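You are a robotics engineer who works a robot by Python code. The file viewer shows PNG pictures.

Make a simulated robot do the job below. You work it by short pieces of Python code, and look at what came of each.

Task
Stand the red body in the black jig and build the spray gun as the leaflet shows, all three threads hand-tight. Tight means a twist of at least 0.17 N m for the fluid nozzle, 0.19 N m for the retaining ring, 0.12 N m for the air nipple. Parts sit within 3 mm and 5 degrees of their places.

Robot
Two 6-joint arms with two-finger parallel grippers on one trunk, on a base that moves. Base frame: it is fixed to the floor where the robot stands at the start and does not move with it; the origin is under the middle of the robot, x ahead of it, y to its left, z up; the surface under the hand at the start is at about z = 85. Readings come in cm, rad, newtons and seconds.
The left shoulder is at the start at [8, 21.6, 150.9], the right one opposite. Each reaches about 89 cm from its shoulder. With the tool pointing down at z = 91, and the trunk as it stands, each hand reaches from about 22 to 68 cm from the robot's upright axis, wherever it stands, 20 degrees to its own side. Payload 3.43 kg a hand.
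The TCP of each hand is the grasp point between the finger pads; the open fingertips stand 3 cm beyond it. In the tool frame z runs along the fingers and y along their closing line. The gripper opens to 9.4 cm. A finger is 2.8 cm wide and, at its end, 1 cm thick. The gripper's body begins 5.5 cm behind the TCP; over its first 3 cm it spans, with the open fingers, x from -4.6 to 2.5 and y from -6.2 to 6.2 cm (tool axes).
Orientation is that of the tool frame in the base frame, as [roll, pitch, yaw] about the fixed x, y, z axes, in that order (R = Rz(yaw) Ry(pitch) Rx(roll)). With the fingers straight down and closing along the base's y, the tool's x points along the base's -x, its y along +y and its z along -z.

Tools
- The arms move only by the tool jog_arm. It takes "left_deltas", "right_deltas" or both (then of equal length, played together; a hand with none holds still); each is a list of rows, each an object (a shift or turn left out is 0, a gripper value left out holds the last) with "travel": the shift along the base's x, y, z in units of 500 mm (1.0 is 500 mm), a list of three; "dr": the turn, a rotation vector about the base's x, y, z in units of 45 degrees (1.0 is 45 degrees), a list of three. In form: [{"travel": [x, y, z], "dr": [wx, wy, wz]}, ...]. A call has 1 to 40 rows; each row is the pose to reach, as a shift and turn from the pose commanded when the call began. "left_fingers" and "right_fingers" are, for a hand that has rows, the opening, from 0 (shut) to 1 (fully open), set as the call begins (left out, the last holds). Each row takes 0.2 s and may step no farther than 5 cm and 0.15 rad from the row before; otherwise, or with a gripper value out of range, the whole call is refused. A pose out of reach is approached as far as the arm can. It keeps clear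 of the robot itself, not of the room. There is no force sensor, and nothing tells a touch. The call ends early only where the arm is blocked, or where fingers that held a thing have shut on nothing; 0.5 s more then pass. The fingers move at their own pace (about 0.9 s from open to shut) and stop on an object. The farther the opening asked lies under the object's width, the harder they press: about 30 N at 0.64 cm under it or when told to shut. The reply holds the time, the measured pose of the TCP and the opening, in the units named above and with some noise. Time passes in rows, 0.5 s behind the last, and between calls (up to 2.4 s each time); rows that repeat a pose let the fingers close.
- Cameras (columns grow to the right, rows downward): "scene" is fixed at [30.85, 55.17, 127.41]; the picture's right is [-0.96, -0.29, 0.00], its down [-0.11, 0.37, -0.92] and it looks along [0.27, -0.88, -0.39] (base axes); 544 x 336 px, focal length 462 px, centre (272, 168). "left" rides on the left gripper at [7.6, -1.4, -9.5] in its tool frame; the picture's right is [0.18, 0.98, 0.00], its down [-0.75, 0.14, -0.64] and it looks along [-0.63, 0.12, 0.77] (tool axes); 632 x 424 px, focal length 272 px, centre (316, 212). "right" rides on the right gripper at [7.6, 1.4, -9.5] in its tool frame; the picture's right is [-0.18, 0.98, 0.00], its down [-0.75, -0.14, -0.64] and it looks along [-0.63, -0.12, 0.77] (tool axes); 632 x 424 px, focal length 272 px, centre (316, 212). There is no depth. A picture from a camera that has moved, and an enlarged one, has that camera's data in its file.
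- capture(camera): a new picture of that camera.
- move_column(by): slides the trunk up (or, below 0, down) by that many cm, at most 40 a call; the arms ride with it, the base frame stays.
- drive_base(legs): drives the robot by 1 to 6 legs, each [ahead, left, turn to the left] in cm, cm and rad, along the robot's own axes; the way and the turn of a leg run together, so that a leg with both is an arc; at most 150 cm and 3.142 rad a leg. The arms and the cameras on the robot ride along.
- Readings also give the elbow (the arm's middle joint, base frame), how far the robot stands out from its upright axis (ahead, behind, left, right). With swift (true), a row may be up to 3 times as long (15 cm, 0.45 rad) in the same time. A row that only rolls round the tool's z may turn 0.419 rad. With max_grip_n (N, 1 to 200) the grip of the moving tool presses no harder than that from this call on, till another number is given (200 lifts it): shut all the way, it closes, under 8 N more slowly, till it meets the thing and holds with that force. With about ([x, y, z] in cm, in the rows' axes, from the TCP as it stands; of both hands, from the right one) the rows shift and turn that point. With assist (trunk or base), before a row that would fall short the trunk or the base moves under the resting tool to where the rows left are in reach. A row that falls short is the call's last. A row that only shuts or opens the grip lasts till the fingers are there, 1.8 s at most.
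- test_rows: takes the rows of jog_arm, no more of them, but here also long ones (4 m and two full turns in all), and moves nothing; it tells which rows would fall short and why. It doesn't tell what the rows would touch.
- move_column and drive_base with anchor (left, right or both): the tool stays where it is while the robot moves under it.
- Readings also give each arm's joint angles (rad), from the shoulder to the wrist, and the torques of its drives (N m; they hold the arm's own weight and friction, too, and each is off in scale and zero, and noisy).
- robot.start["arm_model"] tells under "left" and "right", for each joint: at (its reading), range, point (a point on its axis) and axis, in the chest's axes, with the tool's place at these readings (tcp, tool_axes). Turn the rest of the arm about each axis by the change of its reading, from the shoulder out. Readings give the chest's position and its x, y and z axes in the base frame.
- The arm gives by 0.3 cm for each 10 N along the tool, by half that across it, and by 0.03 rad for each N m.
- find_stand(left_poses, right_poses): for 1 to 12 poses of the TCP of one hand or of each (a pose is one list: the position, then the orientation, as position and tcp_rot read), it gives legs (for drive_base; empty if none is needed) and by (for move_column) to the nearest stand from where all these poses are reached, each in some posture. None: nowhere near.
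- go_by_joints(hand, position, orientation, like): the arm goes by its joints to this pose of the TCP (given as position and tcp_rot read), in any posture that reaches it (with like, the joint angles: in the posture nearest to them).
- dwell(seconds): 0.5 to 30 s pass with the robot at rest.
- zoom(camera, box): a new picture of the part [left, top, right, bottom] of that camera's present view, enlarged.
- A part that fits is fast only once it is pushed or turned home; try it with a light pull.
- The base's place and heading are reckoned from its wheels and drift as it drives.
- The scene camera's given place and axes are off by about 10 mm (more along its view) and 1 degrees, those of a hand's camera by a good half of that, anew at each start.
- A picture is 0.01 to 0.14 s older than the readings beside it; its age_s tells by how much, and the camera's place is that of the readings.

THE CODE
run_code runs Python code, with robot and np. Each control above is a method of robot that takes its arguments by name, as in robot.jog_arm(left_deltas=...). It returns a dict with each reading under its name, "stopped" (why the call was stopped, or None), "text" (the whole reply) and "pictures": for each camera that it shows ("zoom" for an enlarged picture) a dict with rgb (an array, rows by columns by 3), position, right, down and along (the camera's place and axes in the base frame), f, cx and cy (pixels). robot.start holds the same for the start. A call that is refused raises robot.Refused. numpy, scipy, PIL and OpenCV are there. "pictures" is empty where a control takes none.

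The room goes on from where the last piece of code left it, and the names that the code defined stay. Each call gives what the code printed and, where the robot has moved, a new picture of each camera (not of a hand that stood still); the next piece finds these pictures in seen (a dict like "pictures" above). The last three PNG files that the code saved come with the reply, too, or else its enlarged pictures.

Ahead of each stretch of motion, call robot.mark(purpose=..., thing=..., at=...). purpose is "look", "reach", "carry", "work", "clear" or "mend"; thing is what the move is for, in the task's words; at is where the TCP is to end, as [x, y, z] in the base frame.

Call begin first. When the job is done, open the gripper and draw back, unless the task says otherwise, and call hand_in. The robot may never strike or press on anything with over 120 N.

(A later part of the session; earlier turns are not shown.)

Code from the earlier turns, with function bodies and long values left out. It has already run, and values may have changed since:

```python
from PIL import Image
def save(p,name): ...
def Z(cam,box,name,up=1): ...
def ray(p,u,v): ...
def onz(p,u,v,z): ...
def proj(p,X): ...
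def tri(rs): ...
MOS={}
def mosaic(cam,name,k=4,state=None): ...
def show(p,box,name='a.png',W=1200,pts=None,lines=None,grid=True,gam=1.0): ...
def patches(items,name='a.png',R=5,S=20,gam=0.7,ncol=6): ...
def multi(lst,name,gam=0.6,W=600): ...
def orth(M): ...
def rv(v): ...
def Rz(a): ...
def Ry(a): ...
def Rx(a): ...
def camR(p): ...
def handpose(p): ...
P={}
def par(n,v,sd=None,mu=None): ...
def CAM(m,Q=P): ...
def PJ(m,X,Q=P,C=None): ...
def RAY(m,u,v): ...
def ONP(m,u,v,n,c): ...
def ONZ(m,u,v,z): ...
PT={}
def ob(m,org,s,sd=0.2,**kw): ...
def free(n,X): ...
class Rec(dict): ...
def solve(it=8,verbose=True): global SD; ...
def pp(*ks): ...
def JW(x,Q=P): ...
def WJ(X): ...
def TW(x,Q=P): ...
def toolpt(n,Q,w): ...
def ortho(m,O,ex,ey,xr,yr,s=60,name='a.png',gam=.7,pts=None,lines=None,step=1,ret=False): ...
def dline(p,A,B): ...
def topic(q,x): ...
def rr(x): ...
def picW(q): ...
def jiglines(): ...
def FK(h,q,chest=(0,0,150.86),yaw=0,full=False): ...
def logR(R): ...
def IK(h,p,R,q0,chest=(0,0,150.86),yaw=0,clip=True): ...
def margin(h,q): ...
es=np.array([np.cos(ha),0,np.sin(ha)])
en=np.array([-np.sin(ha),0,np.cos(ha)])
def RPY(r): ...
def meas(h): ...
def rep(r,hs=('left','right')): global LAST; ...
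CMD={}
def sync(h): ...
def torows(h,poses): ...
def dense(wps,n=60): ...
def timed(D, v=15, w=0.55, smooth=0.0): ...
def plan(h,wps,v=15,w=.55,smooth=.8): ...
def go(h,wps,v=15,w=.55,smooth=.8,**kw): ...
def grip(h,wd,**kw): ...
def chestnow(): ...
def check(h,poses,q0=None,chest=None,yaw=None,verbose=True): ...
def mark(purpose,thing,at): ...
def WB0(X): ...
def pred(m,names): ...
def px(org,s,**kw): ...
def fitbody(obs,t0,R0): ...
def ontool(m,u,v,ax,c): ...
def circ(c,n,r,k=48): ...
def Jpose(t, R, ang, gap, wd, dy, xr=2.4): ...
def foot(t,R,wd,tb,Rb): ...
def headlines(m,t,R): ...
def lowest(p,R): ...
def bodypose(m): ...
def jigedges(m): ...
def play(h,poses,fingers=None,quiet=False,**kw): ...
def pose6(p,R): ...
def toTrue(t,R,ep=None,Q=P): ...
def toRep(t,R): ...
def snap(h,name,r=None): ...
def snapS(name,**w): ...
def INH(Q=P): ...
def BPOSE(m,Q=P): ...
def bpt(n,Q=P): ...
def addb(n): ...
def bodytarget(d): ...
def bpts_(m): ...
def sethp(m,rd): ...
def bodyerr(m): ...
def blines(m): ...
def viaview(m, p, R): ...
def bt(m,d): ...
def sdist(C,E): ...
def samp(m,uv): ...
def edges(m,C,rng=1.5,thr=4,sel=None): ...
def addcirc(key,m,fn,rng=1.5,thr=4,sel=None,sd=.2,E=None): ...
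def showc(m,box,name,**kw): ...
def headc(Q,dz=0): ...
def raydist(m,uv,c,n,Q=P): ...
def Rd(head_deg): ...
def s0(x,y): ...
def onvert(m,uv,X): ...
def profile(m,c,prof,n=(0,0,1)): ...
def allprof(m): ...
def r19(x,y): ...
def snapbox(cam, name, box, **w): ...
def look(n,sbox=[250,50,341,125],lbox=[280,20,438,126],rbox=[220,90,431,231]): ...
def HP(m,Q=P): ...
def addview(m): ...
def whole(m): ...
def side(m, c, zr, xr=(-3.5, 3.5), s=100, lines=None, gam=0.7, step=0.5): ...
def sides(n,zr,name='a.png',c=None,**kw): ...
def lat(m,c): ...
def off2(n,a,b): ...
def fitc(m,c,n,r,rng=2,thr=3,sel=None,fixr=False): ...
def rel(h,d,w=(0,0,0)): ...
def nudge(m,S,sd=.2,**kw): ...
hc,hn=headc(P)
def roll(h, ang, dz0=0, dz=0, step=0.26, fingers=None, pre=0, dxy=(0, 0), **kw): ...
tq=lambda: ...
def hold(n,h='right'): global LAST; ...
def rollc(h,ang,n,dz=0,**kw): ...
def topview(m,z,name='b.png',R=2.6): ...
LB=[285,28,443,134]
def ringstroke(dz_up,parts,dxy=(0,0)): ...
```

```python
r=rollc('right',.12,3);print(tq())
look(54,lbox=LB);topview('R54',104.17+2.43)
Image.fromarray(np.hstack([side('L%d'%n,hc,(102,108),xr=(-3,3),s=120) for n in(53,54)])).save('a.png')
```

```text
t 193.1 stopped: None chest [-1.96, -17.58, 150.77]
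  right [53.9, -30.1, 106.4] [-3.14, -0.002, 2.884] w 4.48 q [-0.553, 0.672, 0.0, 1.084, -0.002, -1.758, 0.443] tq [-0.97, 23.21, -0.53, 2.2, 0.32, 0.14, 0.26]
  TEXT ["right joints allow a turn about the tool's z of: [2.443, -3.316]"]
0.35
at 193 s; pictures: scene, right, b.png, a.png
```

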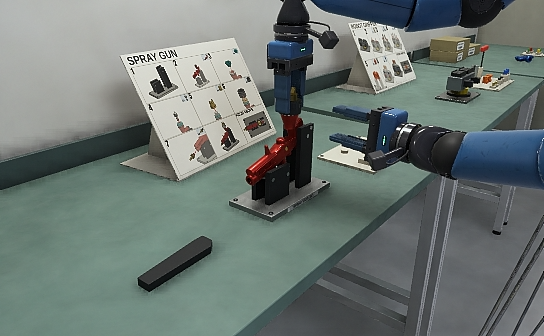

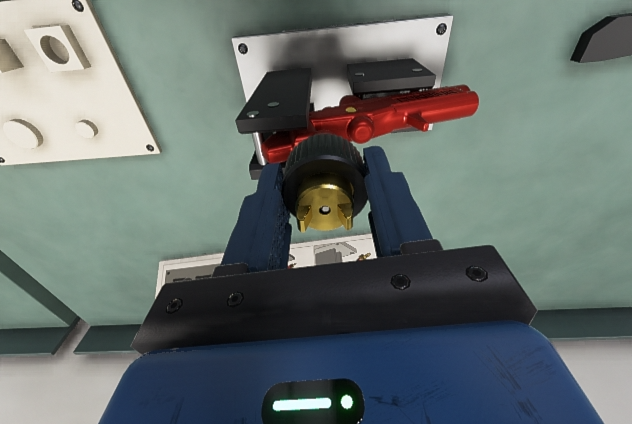

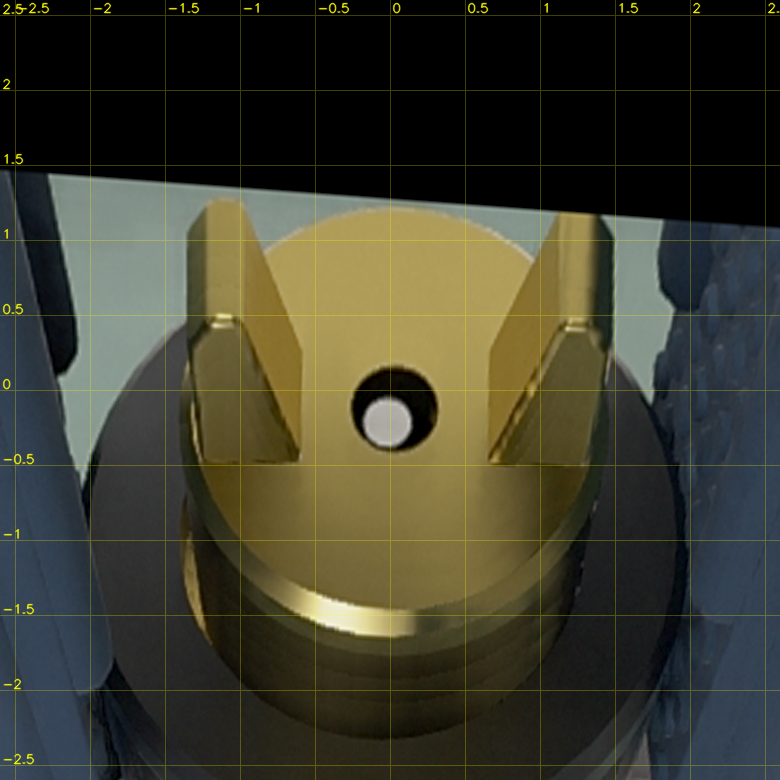

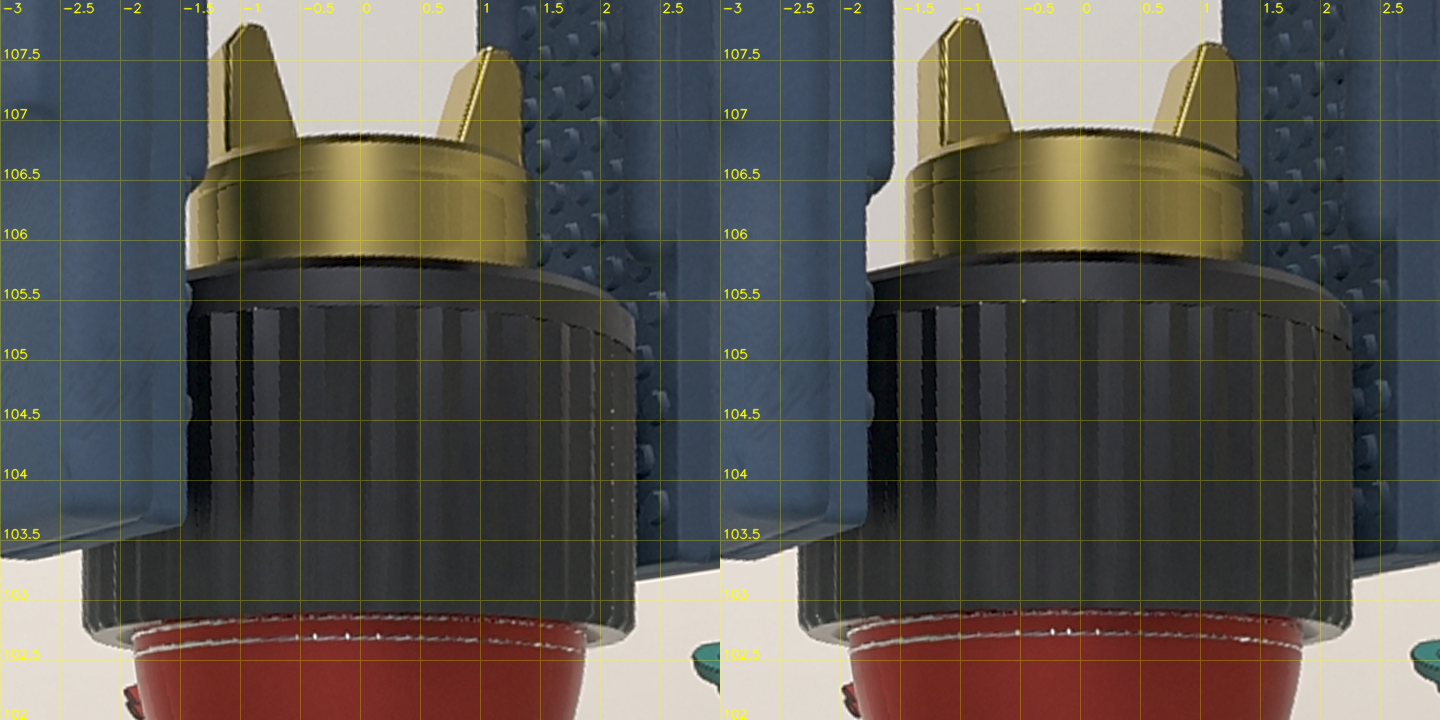

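```python
RJ=Rz(P['jig'][2]);tb,Rb=BPOSE('S18');inl=tb+Rb@bpt('b_inlet');aN=Rb@es;uN=-(Rb@en);print(inl,aN,np.rad2deg(np.arcsin(aN[2])))
def nipgrasp(K,a,u,al,back=.12,over=.55):
    al=np.deg2rad(al);z=np.cos(al)*a+np.sin(al)*u;x=-np.sin(al)*a+np.cos(al)*u;R=np.array([x,np.cross(z,x),z]).T
    return K-back*a+over*u-R@[-1.4,0,2.96],R
def sweep(phi,al,gap=0.,**kw): return nipgrasp(inl-gap*aN,aN,rv(aN*np.deg2rad(phi))@uN,al,**kw)
def box(x,y,z): return np.array([[a,b,c] for a in x for b in y for c in z],float)
# camera housing corners from the scene view of the left hand
for uv in[(799,452),(886,400),(948,432),(971,527),(885,578),(812,535)]: 
    t,R=HP('L13');o,d=RAY('S13',205+uv[0]/8,65+uv[1]/8);o=(o-t)@R;d=d@R;print([ (o+d*(x-o[0])/d[0]).round(1).tolist() for x in(7,9,11)])
GP=np.vstack([box((-2.5,2.5),(-5.4,5.4),(-5.5,-11.5)),box((-4.6,),(-2.5,2.5),(-6,-11)),box((6.5,11.2),(-3.8,.6),(-8.5,-13)),box((-4,4),(-4.5,4.5),(-17,-24))])
def clear(p,R): return (p+GP@R.T)[:,2].min()-P['zt'][0]
for al in(55,68,80): print(al,[(ph,round(clear(*sweep(ph,al)),1)) for ph in(-80,-70,-60,60,70,75,80)])
def sweeprange(h,al,ch,yaw):
    q0,e=IK(h,*sweep(0,al),[0,.6,0,1.2,0,-1.3,-1.2 if h=='left' else 1.2],ch,yaw)
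    if e>.05 or margin(h,q0)<.1: return 0,0
    out=[]
    for s in(-1,1):
        q=q0;ph=0
        while abs(ph)<75:
            q2,e=IK(h,*sweep(ph+5*s,al),q,ch,yaw)
            if e>.05 or margin(h,q2)<.08 or q2[3]<.45 or abs(q2[5])<.3: break
            q=q2;ph+=5*s
        out.append(ph)
    return tuple(out)
print('now',WJ(chestnow()[0]))
for al in(55,68):
  for xj,yj in((10.5,-56.6),(10.5,-46),(0,-46),(-10,-46),(0,-50),(-10,-50)):
    c=JW([xj,yj,0]);print(al,xj,yj,[(cz,sweeprange('left',al,(c[0],c[1],cz),-.366)) for cz in(150.8,145,140,135,130,120)])
```

```text
[ 58.031 -18.651  92.018] [-0.345 -0.909  0.235] 13.592782980645792
[[7.0, -1.4, -9.0], [9.0, -0.8, -9.7], [11.0, -0.1, -10.4]]
[[7.0, -0.2, -10.9], [9.0, 0.4, -11.5], [11.0, 1.0, -12.2]]
[[7.0, -0.8, -12.1], [9.0, -0.2, -12.8], [11.0, 0.5, -13.4]]
[[7.0, -2.8, -12.6], [9.0, -2.1, -13.2], [11.0, -1.4, -13.8]]
[[7.0, -4.0, -10.7], [9.0, -3.3, -11.4], [11.0, -2.5, -12.0]]
[[7.0, -3.2, -9.2], [9.0, -2.5, -9.9], [11.0, -1.7, -10.6]]
55 [(-80, np.float64(0.5)), (-70, np.float64(1.4)), (-60, np.float64(2.5)), (60, np.float64(0.5)), (70, np.float64(0.0)), (75, np.float64(-0.2)), (80, np.float64(-0.4))]
68 [(-80, np.float64(1.1)), (-70, np.float64(2.3)), (-60, np.float64(3.6)), (60, np.float64(2.6)), (70, np.float64(1.5)), (75, np.float64(0.9)), (80, np.float64(0.4))]
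80 [(-80, np.float64(1.7)), (-70, np.float64(3.1)), (-60, np.float64(4.5)), (60, np.float64(4.5)), (70, np.float64(2.9)), (75, np.float64(2.1)), (80, np.float64(1.3))]
now [ 10.106 -56.444  64.525]
55 10.5 -56.6 [(150.8, (0, 0)), (145, (-10, 60)), (140, (-20, 70)), (135, (0, 0)), (130, (0, 0)), (120, (0, 0))]
55 10.5 -46 [(150.8, (-25, 55)), (145, (0, 60)), (140, (0, 0)), (135, (0, 0)), (130, (0, 0)), (120, (0, 0))]
55 0 -46 [(150.8, (-30, 55)), (145, (-20, 60)), (140, (-5, 70)), (135, (0, 0)), (130, (0, 0)), (120, (0, 0))]
55 -10 -46 [(150.8, (-30, 55)), (145, (-45, 60)), (140, (-25, 65)), (135, (-15, 75)), (130, (-5, 75)), (120, (0, 0))]
55 0 -50 [(150.8, (-20, 55)), (145, (-35, 65)), (140, (-10, 70)), (135, (0, 75)), (130, (0, 0)), (120, (0, 0))]
55 -10 -50 [(150.8, (-20, 55)), (145, (-35, 60)), (140, (-30, 70)), (135, (-20, 75)), (130, (-10, 75)), (120, (0, 0))]
68 10.5 -56.6 [(150.8, (-5, 60)), (145, (-15, 65)), (140, (-5, 75)), (135, (0, 0)), (130, (0, 0)), (120, (0, 0))]
68 10.5 -46 [(150.8, (-30, 60)), (145, (0, 65)), (140, (0, 0)), (135, (0, 0)), (130, (0, 0)), (120, (0, 0))]
68 0 -46 [(150.8, (-35, 60)), (145, (-15, 65)), (140, (-5, 70)), (135, (0, 0)), (130, (0, 0)), (120, (0, 0))]
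68 -10 -46 [(150.8, (-35, 50)), (145, (-30, 55)), (140, (-15, 60)), (135, (-5, 65)), (130, (0, 0)), (120, (0, 0))]
68 0 -50 [(150.8, (-25, 60)), (145, (-20, 65)), (140, (-5, 70)), (135, (0, 0)), (130, (0, 0)), (120, (0, 0))]
68 -10 -50 [(150.8, (-25, 50)), (145, (-35, 55)), (140, (-20, 60)), (135, (-5, 65)), (130, (0, 0)), (120, (0, 0))]
at 193 s; pictures: none, as the robot has not moved
```

```python
def stand_from_shoulder(xj,yj,yaw,cz): c=JW([xj,yj,0])-Rz(yaw)@[7.97,21.59,0];return (c[0],c[1],cz)
for al in(60,72):
  for xj,yj in((-30,-28),(-40,-28),(-40,-38),(-50,-28),(-50,-38),(-60,-28),(-60,-38)):
    print(al,xj,yj,[(cz,sweeprange('left',al,stand_from_shoulder(xj,yj,-.7,cz),-.7)) for cz in(150.8,145,140,135,128)])
```

```text
60 -30 -28 [(150.8, (-45, 55)), (145, (-25, 55)), (140, (-15, 55)), (135, (-5, 60)), (128, (0, 0))]
60 -40 -28 [(150.8, (-50, 40)), (145, (-50, 45)), (140, (-35, 75)), (135, (-25, 75)), (128, (-10, 75))]
60 -40 -38 [(150.8, (-30, 45)), (145, (-40, 50)), (140, (-50, 55)), (135, (-30, 60)), (128, (-10, 70))]
60 -50 -28 [(150.8, (-40, 75)), (145, (-55, 75)), (140, (-65, 75)), (135, (-60, 75)), (128, (-40, 75))]
60 -50 -38 [(150.8, (-20, 40)), (145, (-35, 50)), (140, (-40, 60)), (135, (-50, 75)), (128, (-40, 75))]
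60 -60 -28 [(150.8, (-30, 70)), (145, (-40, 75)), (140, (-50, 75)), (135, (-60, 75)), (128, (-75, 75))]
60 -60 -38 [(150.8, (-5, 35)), (145, (-20, 75)), (140, (-30, 75)), (135, (-35, 75)), (128, (-45, 75))]
72 -30 -28 [(150.8, (-35, 45)), (145, (-20, 50)), (140, (-10, 75)), (135, (0, 75)), (128, (0, 0))]
72 -40 -28 [(150.8, (-50, 75)), (145, (-40, 75)), (140, (-25, 75)), (135, (-10, 75)), (128, (0, 0))]
72 -40 -38 [(150.8, (-30, 50)), (145, (-40, 75)), (140, (-30, 75)), (135, (-15, 75)), (128, (0, 0))]
72 -50 -28 [(150.8, (-40, 75)), (145, (-50, 75)), (140, (-60, 75)), (135, (-35, 75)), (128, (-10, 75))]
72 -50 -38 [(150.8, (-20, 75)), (145, (-30, 75)), (140, (-40, 75)), (135, (-45, 75)), (128, (-15, 75))]
72 -60 -28 [(150.8, (-25, 70)), (145, (-35, 75)), (140, (-45, 75)), (135, (-50, 75)), (128, (-60, 75))]
72 -60 -38 [(150.8, (-5, 65)), (145, (-15, 75)), (140, (-25, 75)), (135, (-30, 75)), (128, (-40, 75))]
at 193 s; pictures: none, as the robot has not moved
```

```python
c0,yw=chestnow()
def sweeprange(h,al,ch,yaw,st=2):
    q0,e=IK(h,*sweep(10,al),[0,.6,0,1.2,0,-1.3,-1.2],ch,yaw)
    if e>.05 or margin(h,q0)<.05: return 0,0
    out=[]
    for s in(-1,1):
        q=q0;ph=10
        while clear(*sweep(ph+st*s,al))>1.3:
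            q2,e=IK(h,*sweep(ph+st*s,al),q,ch,yaw)
            if e>.05 or margin(h,q2)<.05 or q2[3]<.4 or abs(q2[5])<.3: break
            q=q2;ph+=st*s
        out.append(ph)
    return tuple(out)
for al in(60,66,75,85,90): print(al,[(cz,sweeprange('left',al,(c0[0],c0[1],cz),yw)) for cz in(147,145,143.5,142,140)])
nt=P['p_niptop'];K0=np.r_[nt[:2],87.18];aT=np.array([0,0,-1.])
for hd in(-30,-45,-60,-70):
  for cz in(145,143.5,142):
    u=Rz(np.deg2rad(hd))[:,0];p,R=nipgrasp(K0,aT,u,66)
    ps=plan('left',[(p+[0,0,5]-3*u,R),(p,R)]);Qs,E=check('left',ps,chest=(c0[0],c0[1],cz),verbose=False)
    print(hd,cz,Qs[-1],E.max().round(2),np.abs(Qs[:,5]).min().round(2),FK('left',Qs[-1],(0,0,cz),0,True)[2][3],round(clear(p,R),1))
```

```text
60 [(147, (-12, 58)), (145, (-16, 58)), (143.5, (-18, 58)), (142, (-22, 58)), (140, (-24, 58))]
66 [(147, (-16, 66)), (145, (-20, 68)), (143.5, (-22, 68)), (142, (-24, 68)), (140, (-14, 68))]
75 [(147, (-20, 68)), (145, (-22, 72)), (143.5, (-24, 72)), (142, (-26, 74)), (140, (-10, 76))]
85 [(147, (-22, 70)), (145, (-26, 72)), (143.5, (-28, 72)), (142, (-16, 74)), (140, (-6, 74))]
90 [(147, (-24, 64)), (145, (-26, 66)), (143.5, (-28, 68)), (142, (-14, 68)), (140, (-6, 70))]
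-30 145 [-1.136  0.696  0.     0.335 -1.438 -0.826 -1.215] 2.89 0.68 [ 18.952  -2.069 119.585] 2.9
-30 143.5 [-1.137  0.712  0.     0.335 -1.429 -0.843 -1.232] 1.99 0.67 [ 19.117  -2.438 118.507] 2.9
-30 142 [-1.137  0.869  0.     0.035 -1.561 -0.845 -1.038] 0.96 0.66 [ 20.62   -5.687 121.447] 2.9
-45 145 [-1.067  0.714  0.     0.217 -1.762 -0.598 -1.04 ] 0.01 0.59 [ 20.782  -1.639 120.049] 2.9
-45 143.5 [-1.067  0.569  0.     0.562 -1.465 -0.59  -1.398] 0.0 0.59 [ 18.907   1.759 114.982] 2.9
-45 142 [-1.067  0.519  0.     0.704 -1.33  -0.606 -1.56 ] 0.0 0.61 [ 18.211   3.022 112.395] 2.9
-60 145 [-0.97   0.478  0.     0.669 -1.527 -0.266 -1.494] 0.0 0.27 [ 19.267   5.121 114.55 ] 2.9
-60 143.5 [-0.97   0.438  0.     0.79  -1.242 -0.281 -1.791] 0.0 0.28 [ 18.567   6.142 112.274] 2.9
-60 142 [-0.97   0.409  0.     0.889 -1.034 -0.31  -2.008] 0.0 0.31 [ 18.05    6.896 110.243] 2.9
-70 145 [-0.896  0.448  0.     0.721 -1.146 -0.043 -1.979] 0.0 0.04 [ 19.87    6.733 113.957] 2.9
-70 143.5 [-0.896  0.412  0.     0.833 -0.392 -0.101 -2.734] 0.0 0.1 [ 19.169   7.61  111.796] 2.9
-70 142 [-0.896  0.386  0.     0.926 -0.237 -0.165 -2.89 ] 0.0 0.17 [ 18.639   8.273 109.832] 2.9
at 193 s; pictures: none, as the robot has not moved
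```

```python
for al in(66,58):
 for hd in(-50,-58,-65,-80):
  for cz in(146,143.5):
    u=Rz(np.deg2rad(hd))[:,0];p,R=nipgrasp(K0,aT,u,al);dz=np.array([0,0,c0[2]-cz])
    print(al,hd,cz,robot.test_rows(left_deltas=torows('left',[(p+dz+[0,0,3],R),(p+dz,R)]))['text'][:260])
```

```text
66 -50 146 left hand would fall short: row 1, 2 (row 1: the arm would meet the robot's body; short by 6.0 cm and 0.262 rad; no clear posture reaches the last pose from here; it does with the base 0.0 cm ahead and -10.0 to the left; with assist the robot looks for a place
66 -50 143.5 left hand would fall short: row 1, 2 (row 1: the arm would meet the robot's body; short by 6.0 cm and 0.262 rad; no clear posture reaches the last pose from here; it does with the base 0.0 cm ahead and -10.0 to the left; with assist the robot looks for a place
66 -58 146 every row is in reach
66 -58 143.5 every row is in reach
66 -65 146 every row is in reach
66 -65 143.5 every row is in reach
66 -80 146 left hand would fall short: row 1, 2 (row 1: joint 4 at its end (1 is at the shoulder); short by 17.3 cm and 0.925 rad; another posture of the arm reaches the last pose; with assist the robot looks for a place from which the rows are in reach)
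66 -80 143.5 left hand would fall short: row 1, 2 (row 1: joint 4 at its end (1 is at the shoulder); short by 16.5 cm and 0.89 rad; another posture of the arm reaches the last pose; with assist the robot looks for a place from which the rows are in reach)
58 -50 146 left hand would fall short: row 1, 2 (row 1: the arm would meet the robot's body; short by 3.2 cm and 0.157 rad; no clear posture reaches the last pose from here; it does with the base 0.0 cm ahead and -10.0 to the left; with assist the robot looks for a place
58 -50 143.5 left hand would fall short: row 1, 2 (row 1: the arm would meet the robot's body; short by 3.2 cm and 0.157 rad; no clear posture reaches the last pose from here; it does with the base 0.0 cm ahead and -10.0 to the left; with assist the robot looks for a place
58 -58 146 every row is in reach
58 -58 143.5 every row is in reach
58 -65 146 every row is in reach
58 -65 143.5 every row is in reach
58 -80 146 left hand would fall short: row 1 (row 1: joint 4 at its end (1 is at the shoulder); short by 16.7 cm and 0.925 rad; another posture of the arm reaches the last pose; with assist the robot looks for a place from which the rows are in reach)
58 -80 143.5 left hand would fall short: row 1 (row 1: joint 4 at its end (1 is at the shoulder); short by 15.7 cm and 0.89 rad; another posture of the arm reaches the last pose; with assist the robot looks for a place from which the rows are in reach)
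at 193 s; pictures: scene
```

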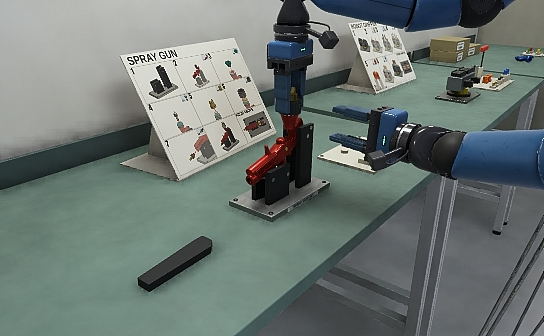

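```python
mark('clear','retaining ring',[38,-79,111.5])
grip('right',6.0)
c,Rc=CMD['right']
ps=plan('right',[(c+[0,0,6.2],Rc),((52,-55,112),Rc),((38,-79,111.5),Rc)],v=16,smooth=.15)
D=dense([CMD['right'],(c+[0,0,5.0],Rc),(c+[.2,-2,6.4],Rc),(np.array([55,-43,112.6]),Rc),(np.array([52.5,-57,112.2]),Rc),(np.array([46.5,-69,111.8]),Rc),(np.array([38.5,-79,111.5]),Rc)]);ps=timed(D,18,.5,.2);check('right',ps)
r=play('right',ps)
snapS('S55',L='L18');snapbox('left','L55',LB);MOS['L55']['same']='L18';P.pop('h_L55');sides(55,(102,108.5),xr=(-3,3),s=120)
uT=Rz(np.deg2rad(-61))[:,0];AL=65;pP,RP=nipgrasp(K0,aT,uT,AL)
mark('reach','air nipple',pP)
r=robot.move_column(by=-7.5);rep(r)
for h in CMD: CMD[h]=(CMD[h][0]+[0,0,-7.5],CMD[h][1])
print(CMD['left'][0],meas('left')[0],np.rad2deg(logR(meas('left')[1]@CMD['left'][1].T)))
multi([('S18',[240,80,320,190]),('S55',[240,80,320,190])],'c.png',gam=.7,W=720)
ps=plan('left',[toRep(pP+[0,0,2.5]-3*RP[:,2],RP)],v=14,w=.6);Qs,E=check('left',ps);print(Qs[::2]);print(robot.test_rows(left_deltas=torows('left',ps))['text']);print([round(clear(*p),1) for p in ps])
```

```text
t 193.8 stopped: None chest [-2.26, -17.52, 150.9]
  right [53.89, -30.09, 106.44] [-3.141, -0.002, 2.878] w 6.01 q [-0.553, 0.674, 0.0, 1.082, -0.002, -1.758, 0.45] tq [0.19, 21.93, -1.11, 1.97, -0.1, 0.04, -0.07]
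  TEXT ["right joints allow a turn about the tool's z of: [2.443, -3.316]"]
rows 19 max err 0.0 min margin 0.08 max step 0.08 end [ 0.385  0.662  0.     1.257  0.    -1.92  -0.485]
t 198.1 stopped: None chest [-2.26, -17.54, 150.9]
  right [38.57, -78.96, 111.62] [3.14, -0.003, 2.876] w 6.01 q [0.386, 0.661, 0.0, 1.267, 0.0, -1.93, -0.487] tq [-0.12, 22.16, -0.85, 2.39, -0.13, -0.06, -0.12]
  TEXT ["right joints allow a turn about the tool's z of: [3.491, -2.443]"]
t 199.5 stopped: None chest [-2.18, -17.62, 143.35]
  left [41.68, -26.66, 94.69] [1.546, -0.04, 1.144] w 4.45 q [-0.696, -0.337, 0.0, 1.581, -2.012, -0.717, 0.503] tq [0.62, 4.16, -0.21, 5.84, -0.77, -0.77, 0.08]
  right [38.53, -78.92, 104.16] [-3.141, -0.003, 2.876] w 6.01 q [0.384, 0.663, 0.0, 1.265, 0.0, -1.93, -0.487] tq [-0.1, 20.96, -0.8, 1.84, -0.07, 0.23, -0.08]
[ 41.557 -26.656  94.599] [ 41.7   -26.684  94.802] [-0.086 -0.147 -0.127]
t.png origin (240, 80) scale 9.0
t.png origin (240, 80) scale 9.0
rows 18 max err 0.0 min margin 0.59 max step 0.32 end [-0.969  0.281  0.     1.175 -0.652 -0.414 -2.414]
[[-0.703 -0.331  0.     1.569 -2.024 -0.718  0.495]
 [-0.745 -0.29   0.     1.533 -2.061 -0.682  0.364]
 [-0.787 -0.234  0.     1.494 -2.083 -0.609  0.168]
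 [-0.821 -0.175  0.     1.464 -2.057 -0.515 -0.073]
 [-0.851 -0.108  0.     1.435 -1.944 -0.413 -0.393]
 [-0.88  -0.031  0.     1.402 -1.681 -0.328 -0.855]
 [-0.91   0.061  0.     1.352 -1.253 -0.299 -1.475]
 [-0.941  0.17   0.     1.275 -0.854 -0.343 -2.058]
 [-0.966  0.267  0.     1.188 -0.669 -0.406 -2.38 ]]
every row is in reach
[np.float64(3.7), np.float64(3.5), np.float64(3.2), np.float64(3.1), np.float64(3.1), np.float64(3.3), np.float64(3.4), np.float64(3.6), np.float64(4.0), np.float64(4.4), np.float64(4.6), np.float64(4.9), np.float64(5.2), np.float64(5.5), np.float64(6.0), np.float64(6.4), np.float64(6.8), np.float64(6.9)]
at 200 s; pictures: scene, right, left, a.png, c.png
```

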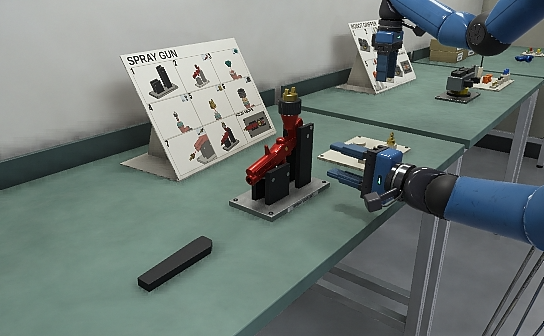

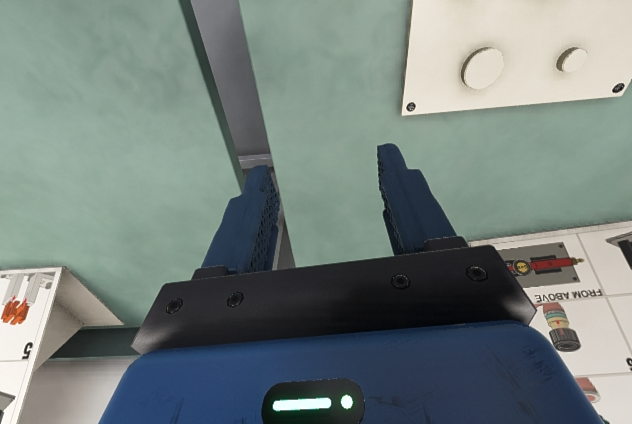

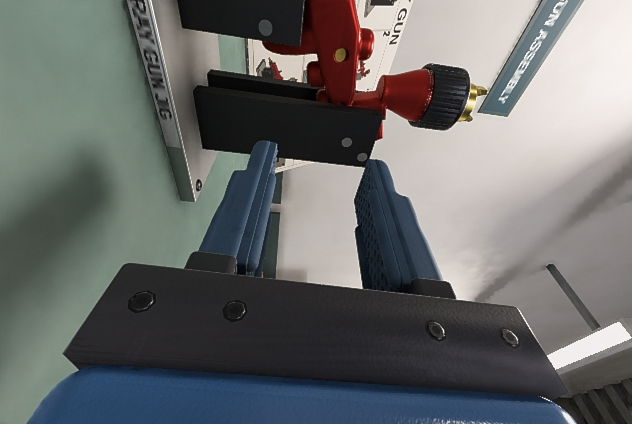

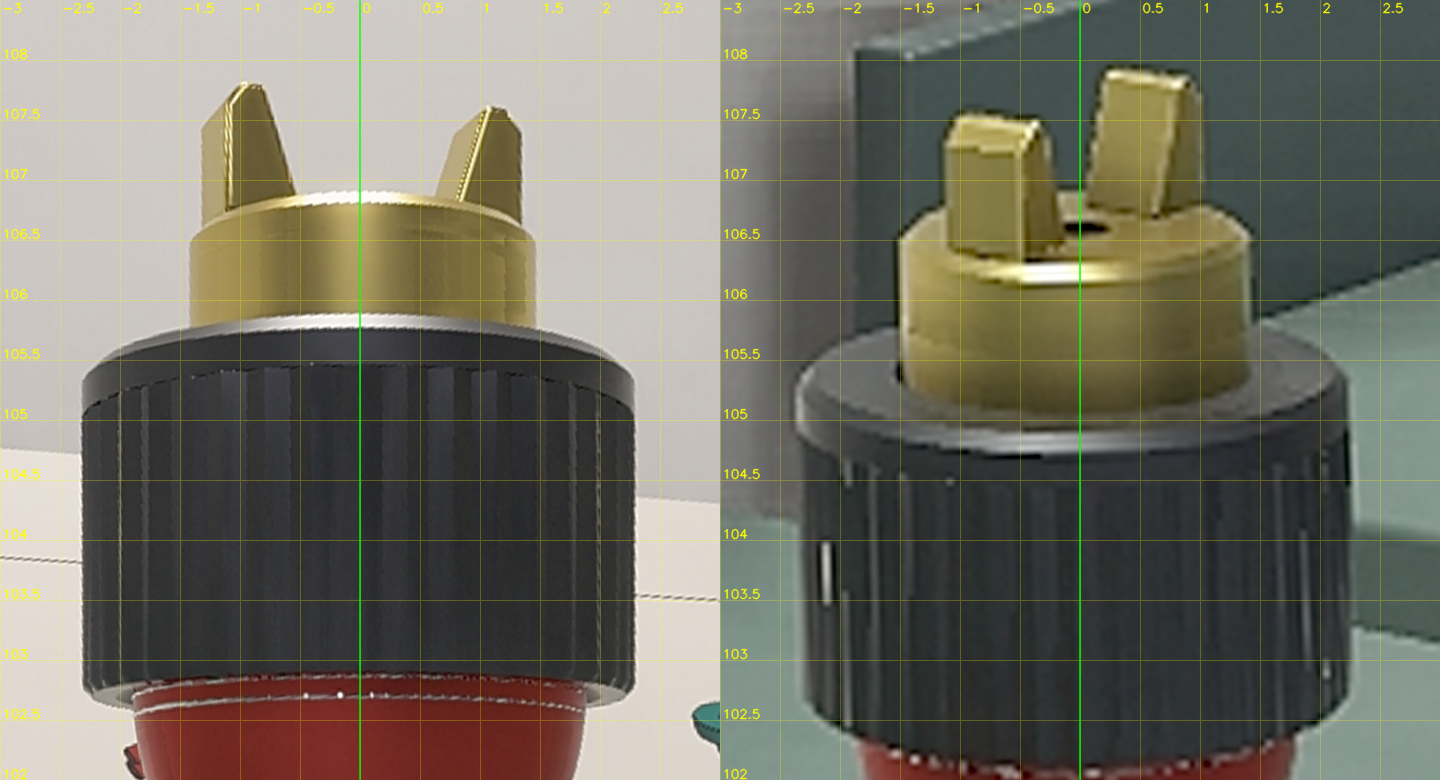

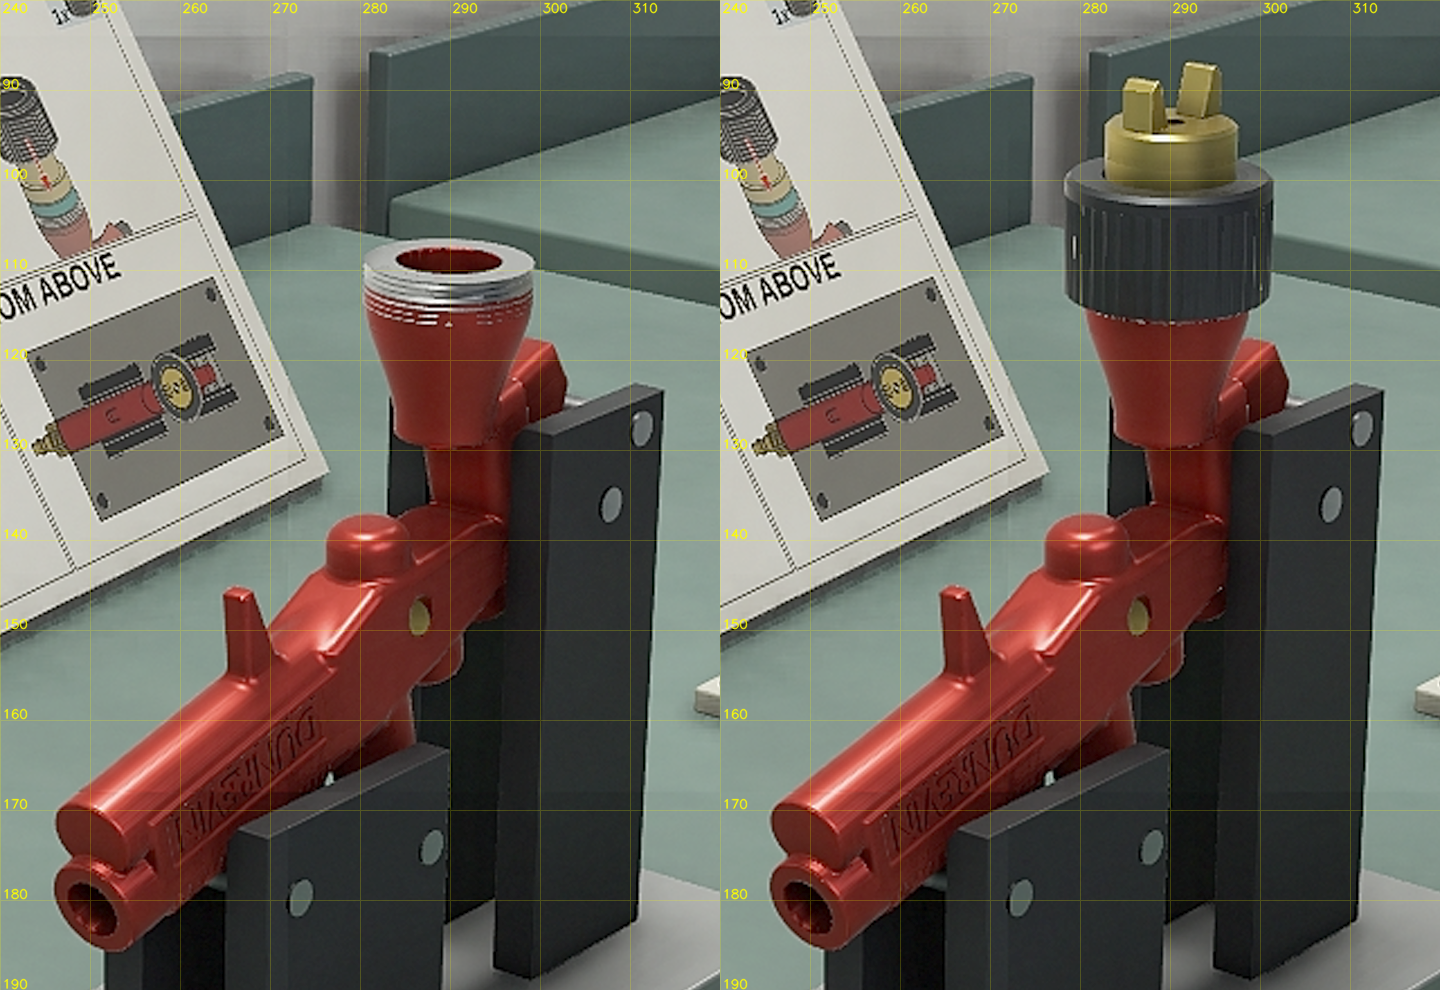

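```python
r=play('left',ps,fingers=3.2)
snap('left','L56')
show('L56',[200,40,440,270],'a.png',gam=.8,lines=profile('L56',K0,[(0,1.05),(1.24,1.0),(3.22,.33)]))
patches(pred('L56',['niptop','tspp','tspm']),'c.png',R=9,S=14,ncol=3)
```

```text
t 203.5 stopped: None chest [-2.17, -17.64, 143.35]
  left [32.4, -60.32, 93.6] [-3.139, -1.133, -1.07] w 3.18 q [-0.97, 0.283, 0.0, 1.175, -0.642, -0.417, -2.426] tq [0.99, 15.85, -0.14, 6.85, -0.22, 0.67, 0.02]
  TEXT ["left joints allow a turn about the tool's z of: [0.524, -5.411]"]
a.png origin (200, 40) scale 4.348
at 204 s; pictures: scene, left, a.png, c.png
```

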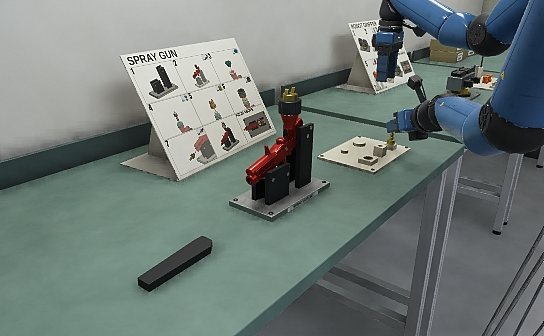

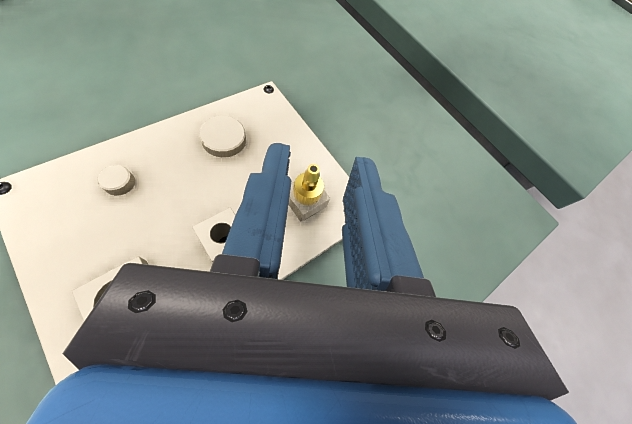

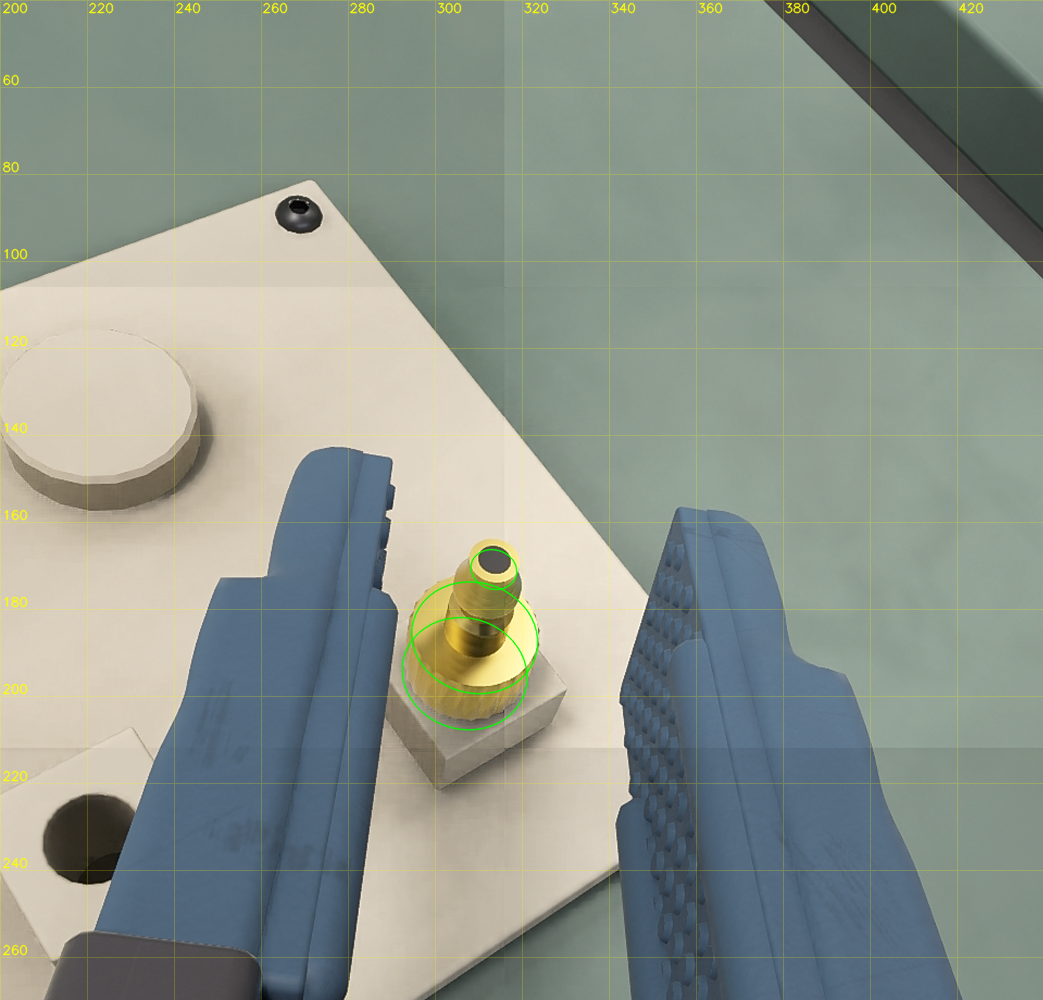

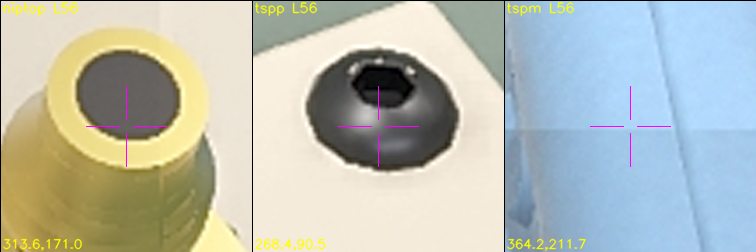

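```python
nudge('L56',14,niptop=(2,-31),tspp=(5,-16));ob('L56',(200,40),4.348,tptpp=(313,178));solve(verbose=False);pp('h_L56','p_niptop')
K0=np.r_[P['p_niptop'][:2],87.18];pP,RP=nipgrasp(K0,aT,uT,AL,back=.15)
r=go('left',[viaview('L56',pP+[0,0,1.0]-.3*uT,RP),viaview('L56',pP,RP)],v=4,smooth=.3)
snapbox('left','L57',[240,110,398,216]);snapbox('scene','S57',[350,110,441,166],L='L57')
show('L57',[260,110,380,216],'a.png',gam=.8,lines=profile('L57',K0,[(0,1.05),(1.24,1.0),(3.22,.33)]))
show('S57',[370,120,420,160],'b.png',gam=.7,pts=[PJ('S57',PT[n](P,'S57')) for n in('Ltmm','Ltmp','Ltpm')])
```

```text
h_L56 [-0.065  0.103 -0.021  0.    -0.     0.   ] +- [0.042 0.053 0.061 0.001 0.001 0.001]
p_niptop [ 34.344 -64.042  90.405] +- [0.057 0.069 0.04 ]
t 205.7 stopped: None chest [-2.18, -17.63, 143.35]
  left [33.72, -62.49, 89.8] [-3.141, -1.133, -1.07] w 3.18 q [-0.951, 0.424, 0.0, 0.834, -1.035, -0.267, -2.014] tq [1.01, 17.99, -0.17, 6.07, -0.13, 0.42, 0.04]
  TEXT ["left joints allow a turn about the tool's z of: [1.047, -5.061]"]
a.png origin (260, 110) scale 9.434
b.png origin (370, 120) scale 24.0
at 206 s; pictures: scene, left, a.png, b.png
```

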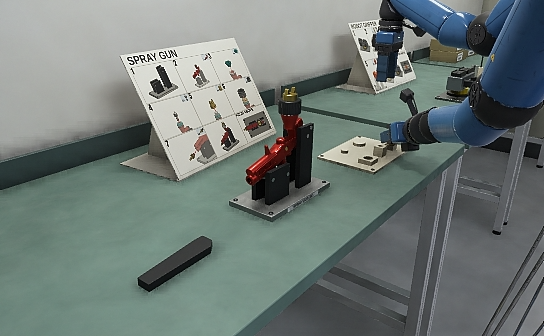

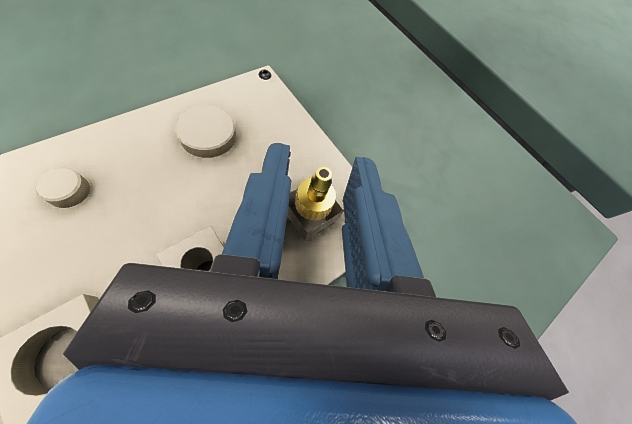

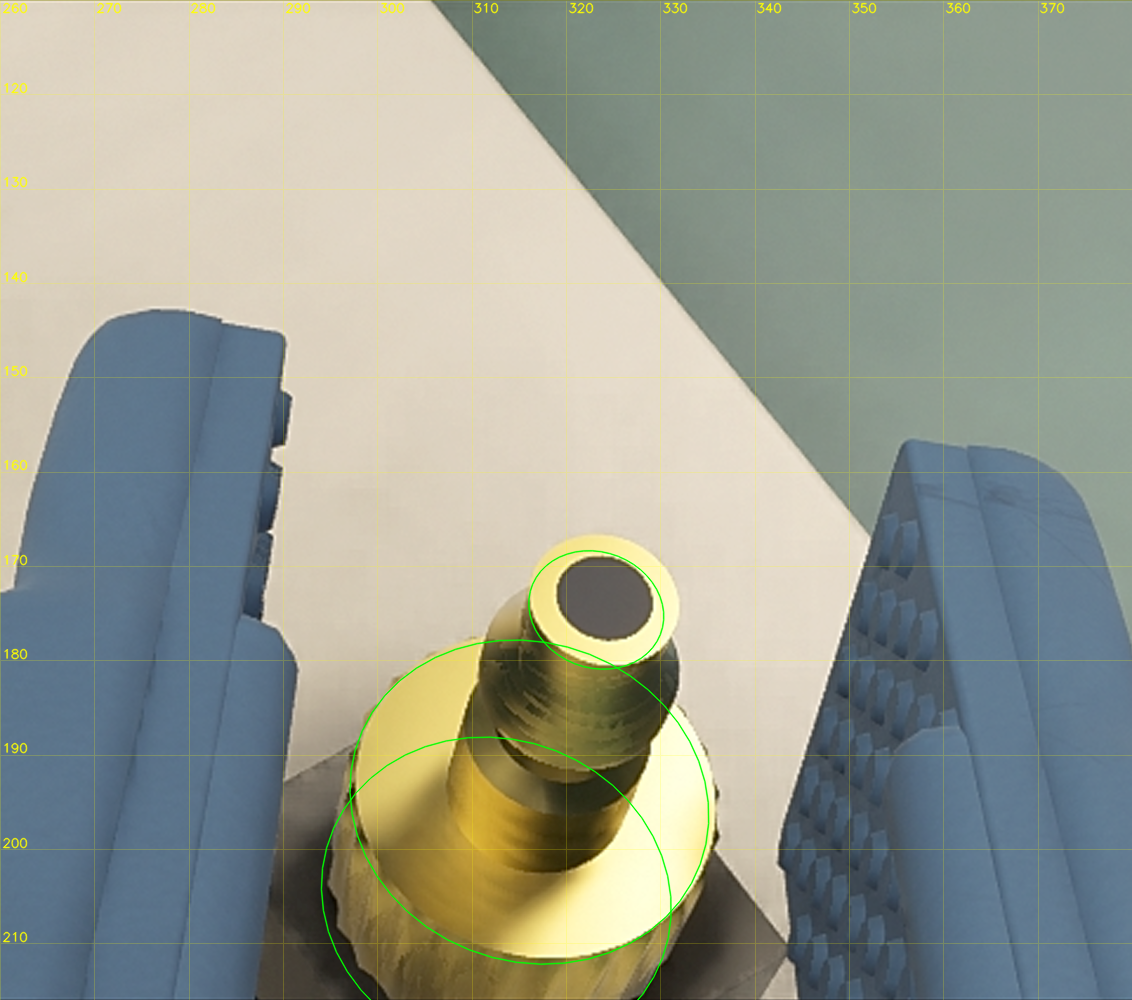

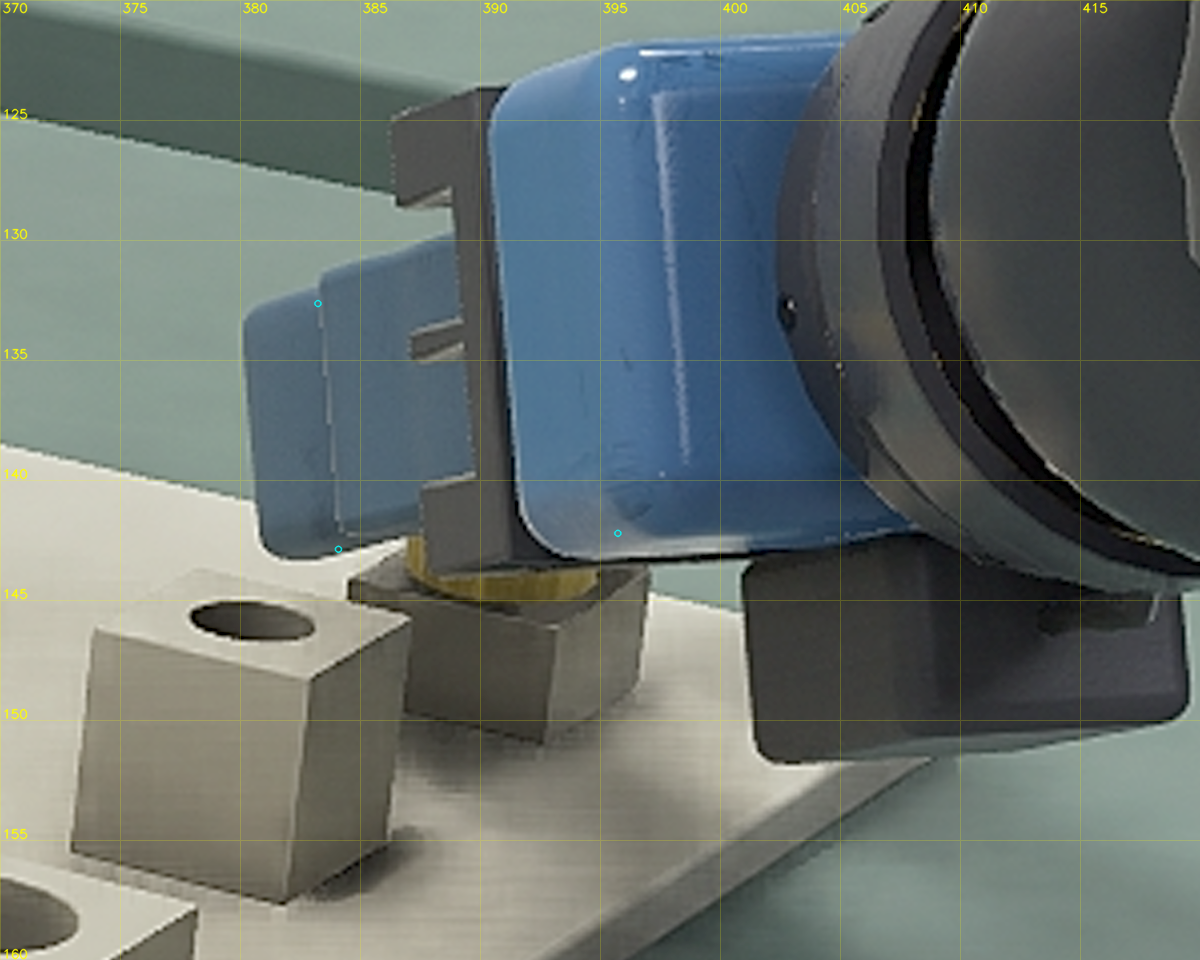

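```python
ob('L57',(260,110),9.434,niptop=(605,598));solve(verbose=False);t,R=HP('L57');print((K0-t)@R,(K0-pP)@RP,aT@R)
r=grip('left',0)
NB=[262,150,368,221];snapbox('left','L58',[250,140,382,228])
show('L58',[280,155,355,228],'a.png',gam=.8)
def obst(p,R):
    X=WJ(p+np.vstack([GP,box((-1.4,1.4),(-2.7,2.7),(3,-2)),[[-3,0,3.3]]])@R.T);d=[]
    for lo,hi in(((-10.4,-2.3,-1),(0,2.3,12)),((-.5,-2.4,-1),(7.6,2.4,21.7))): d.append(np.linalg.norm(np.maximum(0,np.maximum(np.array(lo)-X,X-np.array(hi))),axis=1).min())
    return min(d)
c,Rc=CMD['left'];pE,RE=toRep(*sweep(-21,AL,gap=2.2,back=.15))
for mid in(.3,.45,.6):
  Rm=rv(mid*logR(RE@Rc.T))@Rc
  wps=[(c+[0,0,3.5],Rc),(JW([8,-13,10]),Rm),(JW([-14,-7,10]),rv(.85*logR(RE@Rc.T))@Rc),(pE,RE)]
  ps=plan('left',wps,v=14,w=.55,smooth=.2);Qs,E=check('left',ps);print(np.abs(Qs[:,5]).min(),np.round([obst(*p) for p in ps],1),np.round([clear(*p) for p in ps],1));print(robot.test_rows(left_deltas=torows('left',ps[:40]))['text'])
```

```text
[-1.727  0.038  2.537] [-1.768 -0.     2.525] [-0.905  0.     0.425]
t 206.5 stopped: None chest [-2.18, -17.64, 143.35]
  left [33.74, -62.63, 89.92] [-3.141, -1.133, -1.068] w 1.95 q [-0.951, 0.424, 0.0, 0.838, -1.026, -0.269, -2.023] tq [0.79, 17.0, -0.39, 6.14, -0.27, 0.43, 0.08]
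  TEXT ["left joints allow a turn about the tool's z of: [1.047, -5.061]"]
a.png origin (280, 155) scale 13.699
rows 34 max err 2.92 min margin 0.0 max step 0.33 end [ 0.296  0.969  0.     0.097  0.513 -1.645 -1.938]
0.279367647771356 [22.5 22.5 21.7 20.  18.  16.2 14.  11.7  9.1  6.8  5.2  5.   5.3  5.5  4.9  3.9  3.4  4.5  5.4  4.9  4.   4.   3.9  3.6  3.2  2.7  2.8  2.9  2.6  1.   1.2
  0.5  0.7  0.8] [ 3.6  5.2  6.7  7.1  7.5  8.   8.5  9.   9.5 10.  10.6 11.  11.4 11.9 12.2 12.5 12.8 13.2 13.6 13.9 14.2 14.2 14.3 14.3 14.4 14.2 13.7 13.2 12.2 10.6  9.
  7.6  6.7  6.4]
left hand would fall short: row 27, 28, 29, 30, 31 (row 27: joint 5 at its end (1 is at the shoulder); short by 1.2 cm and 0.087 rad; another posture of the arm reaches the last pose; with assist the robot looks for a place from which the rows are in reach)
rows 30 max err 2.95 min margin 0.0 max step 0.33 end [ 0.296  0.969  0.     0.097  0.513 -1.645 -1.938]
0.2795589667840569 [22.5 22.5 21.8 20.  18.1 15.8 13.  10.4  7.6  5.1  3.7  3.7  3.5  3.5  2.9  3.8  5.2  4.   3.2  4.3  3.5  2.8  2.6  2.8  2.6  1.   1.2  0.5  0.7  0.8] [ 3.6  5.2  6.8  7.2  7.8  8.4  9.   9.7 10.3 10.8 11.3 11.9 12.4 13.  13.5 13.9 14.2 14.2 14.3 14.3 14.4 14.2 13.7 13.2 12.3 10.7  9.   7.6  6.7  6.4]
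left hand would fall short: row 23, 24, 25, 26, 27 (row 23: joint 5 at its end (1 is at the shoulder); short by 1.2 cm and 0.052 rad; another posture of the arm reaches the last pose; with assist the robot looks for a place from which the rows are in reach)
rows 32 max err 2.93 min margin 0.0 max step 0.33 end [ 0.296  0.969  0.     0.097  0.513 -1.645 -1.938]
0.2793401674733199 [22.5 22.5 22.  20.8 19.4 17.8 15.5 13.3 11.   8.9  6.8  4.6  3.2  3.2  2.1  2.2  2.4  2.7  3.9  4.1  3.   2.8  3.1  2.5  2.3  2.8  2.6  1.   1.2  0.5  0.7
  0.8] [ 3.6  5.2  6.7  7.1  7.6  8.1  8.7  9.3  9.9 10.3 10.7 11.2 11.7 12.3 12.8 13.4 13.9 14.2 14.3 14.3 14.4 14.4 14.3 13.9 13.5 13.1 12.2 10.6  9.   7.6  6.7
  6.4]
left hand would fall short: row 25, 26, 27, 28, 29 (row 25: joint 5 at its end (1 is at the shoulder); short by 2.0 cm and 0.052 rad; another posture of the arm reaches the last pose; with assist the robot looks for a place from which the rows are in reach)
at 207 s; pictures: scene, left, a.png
```

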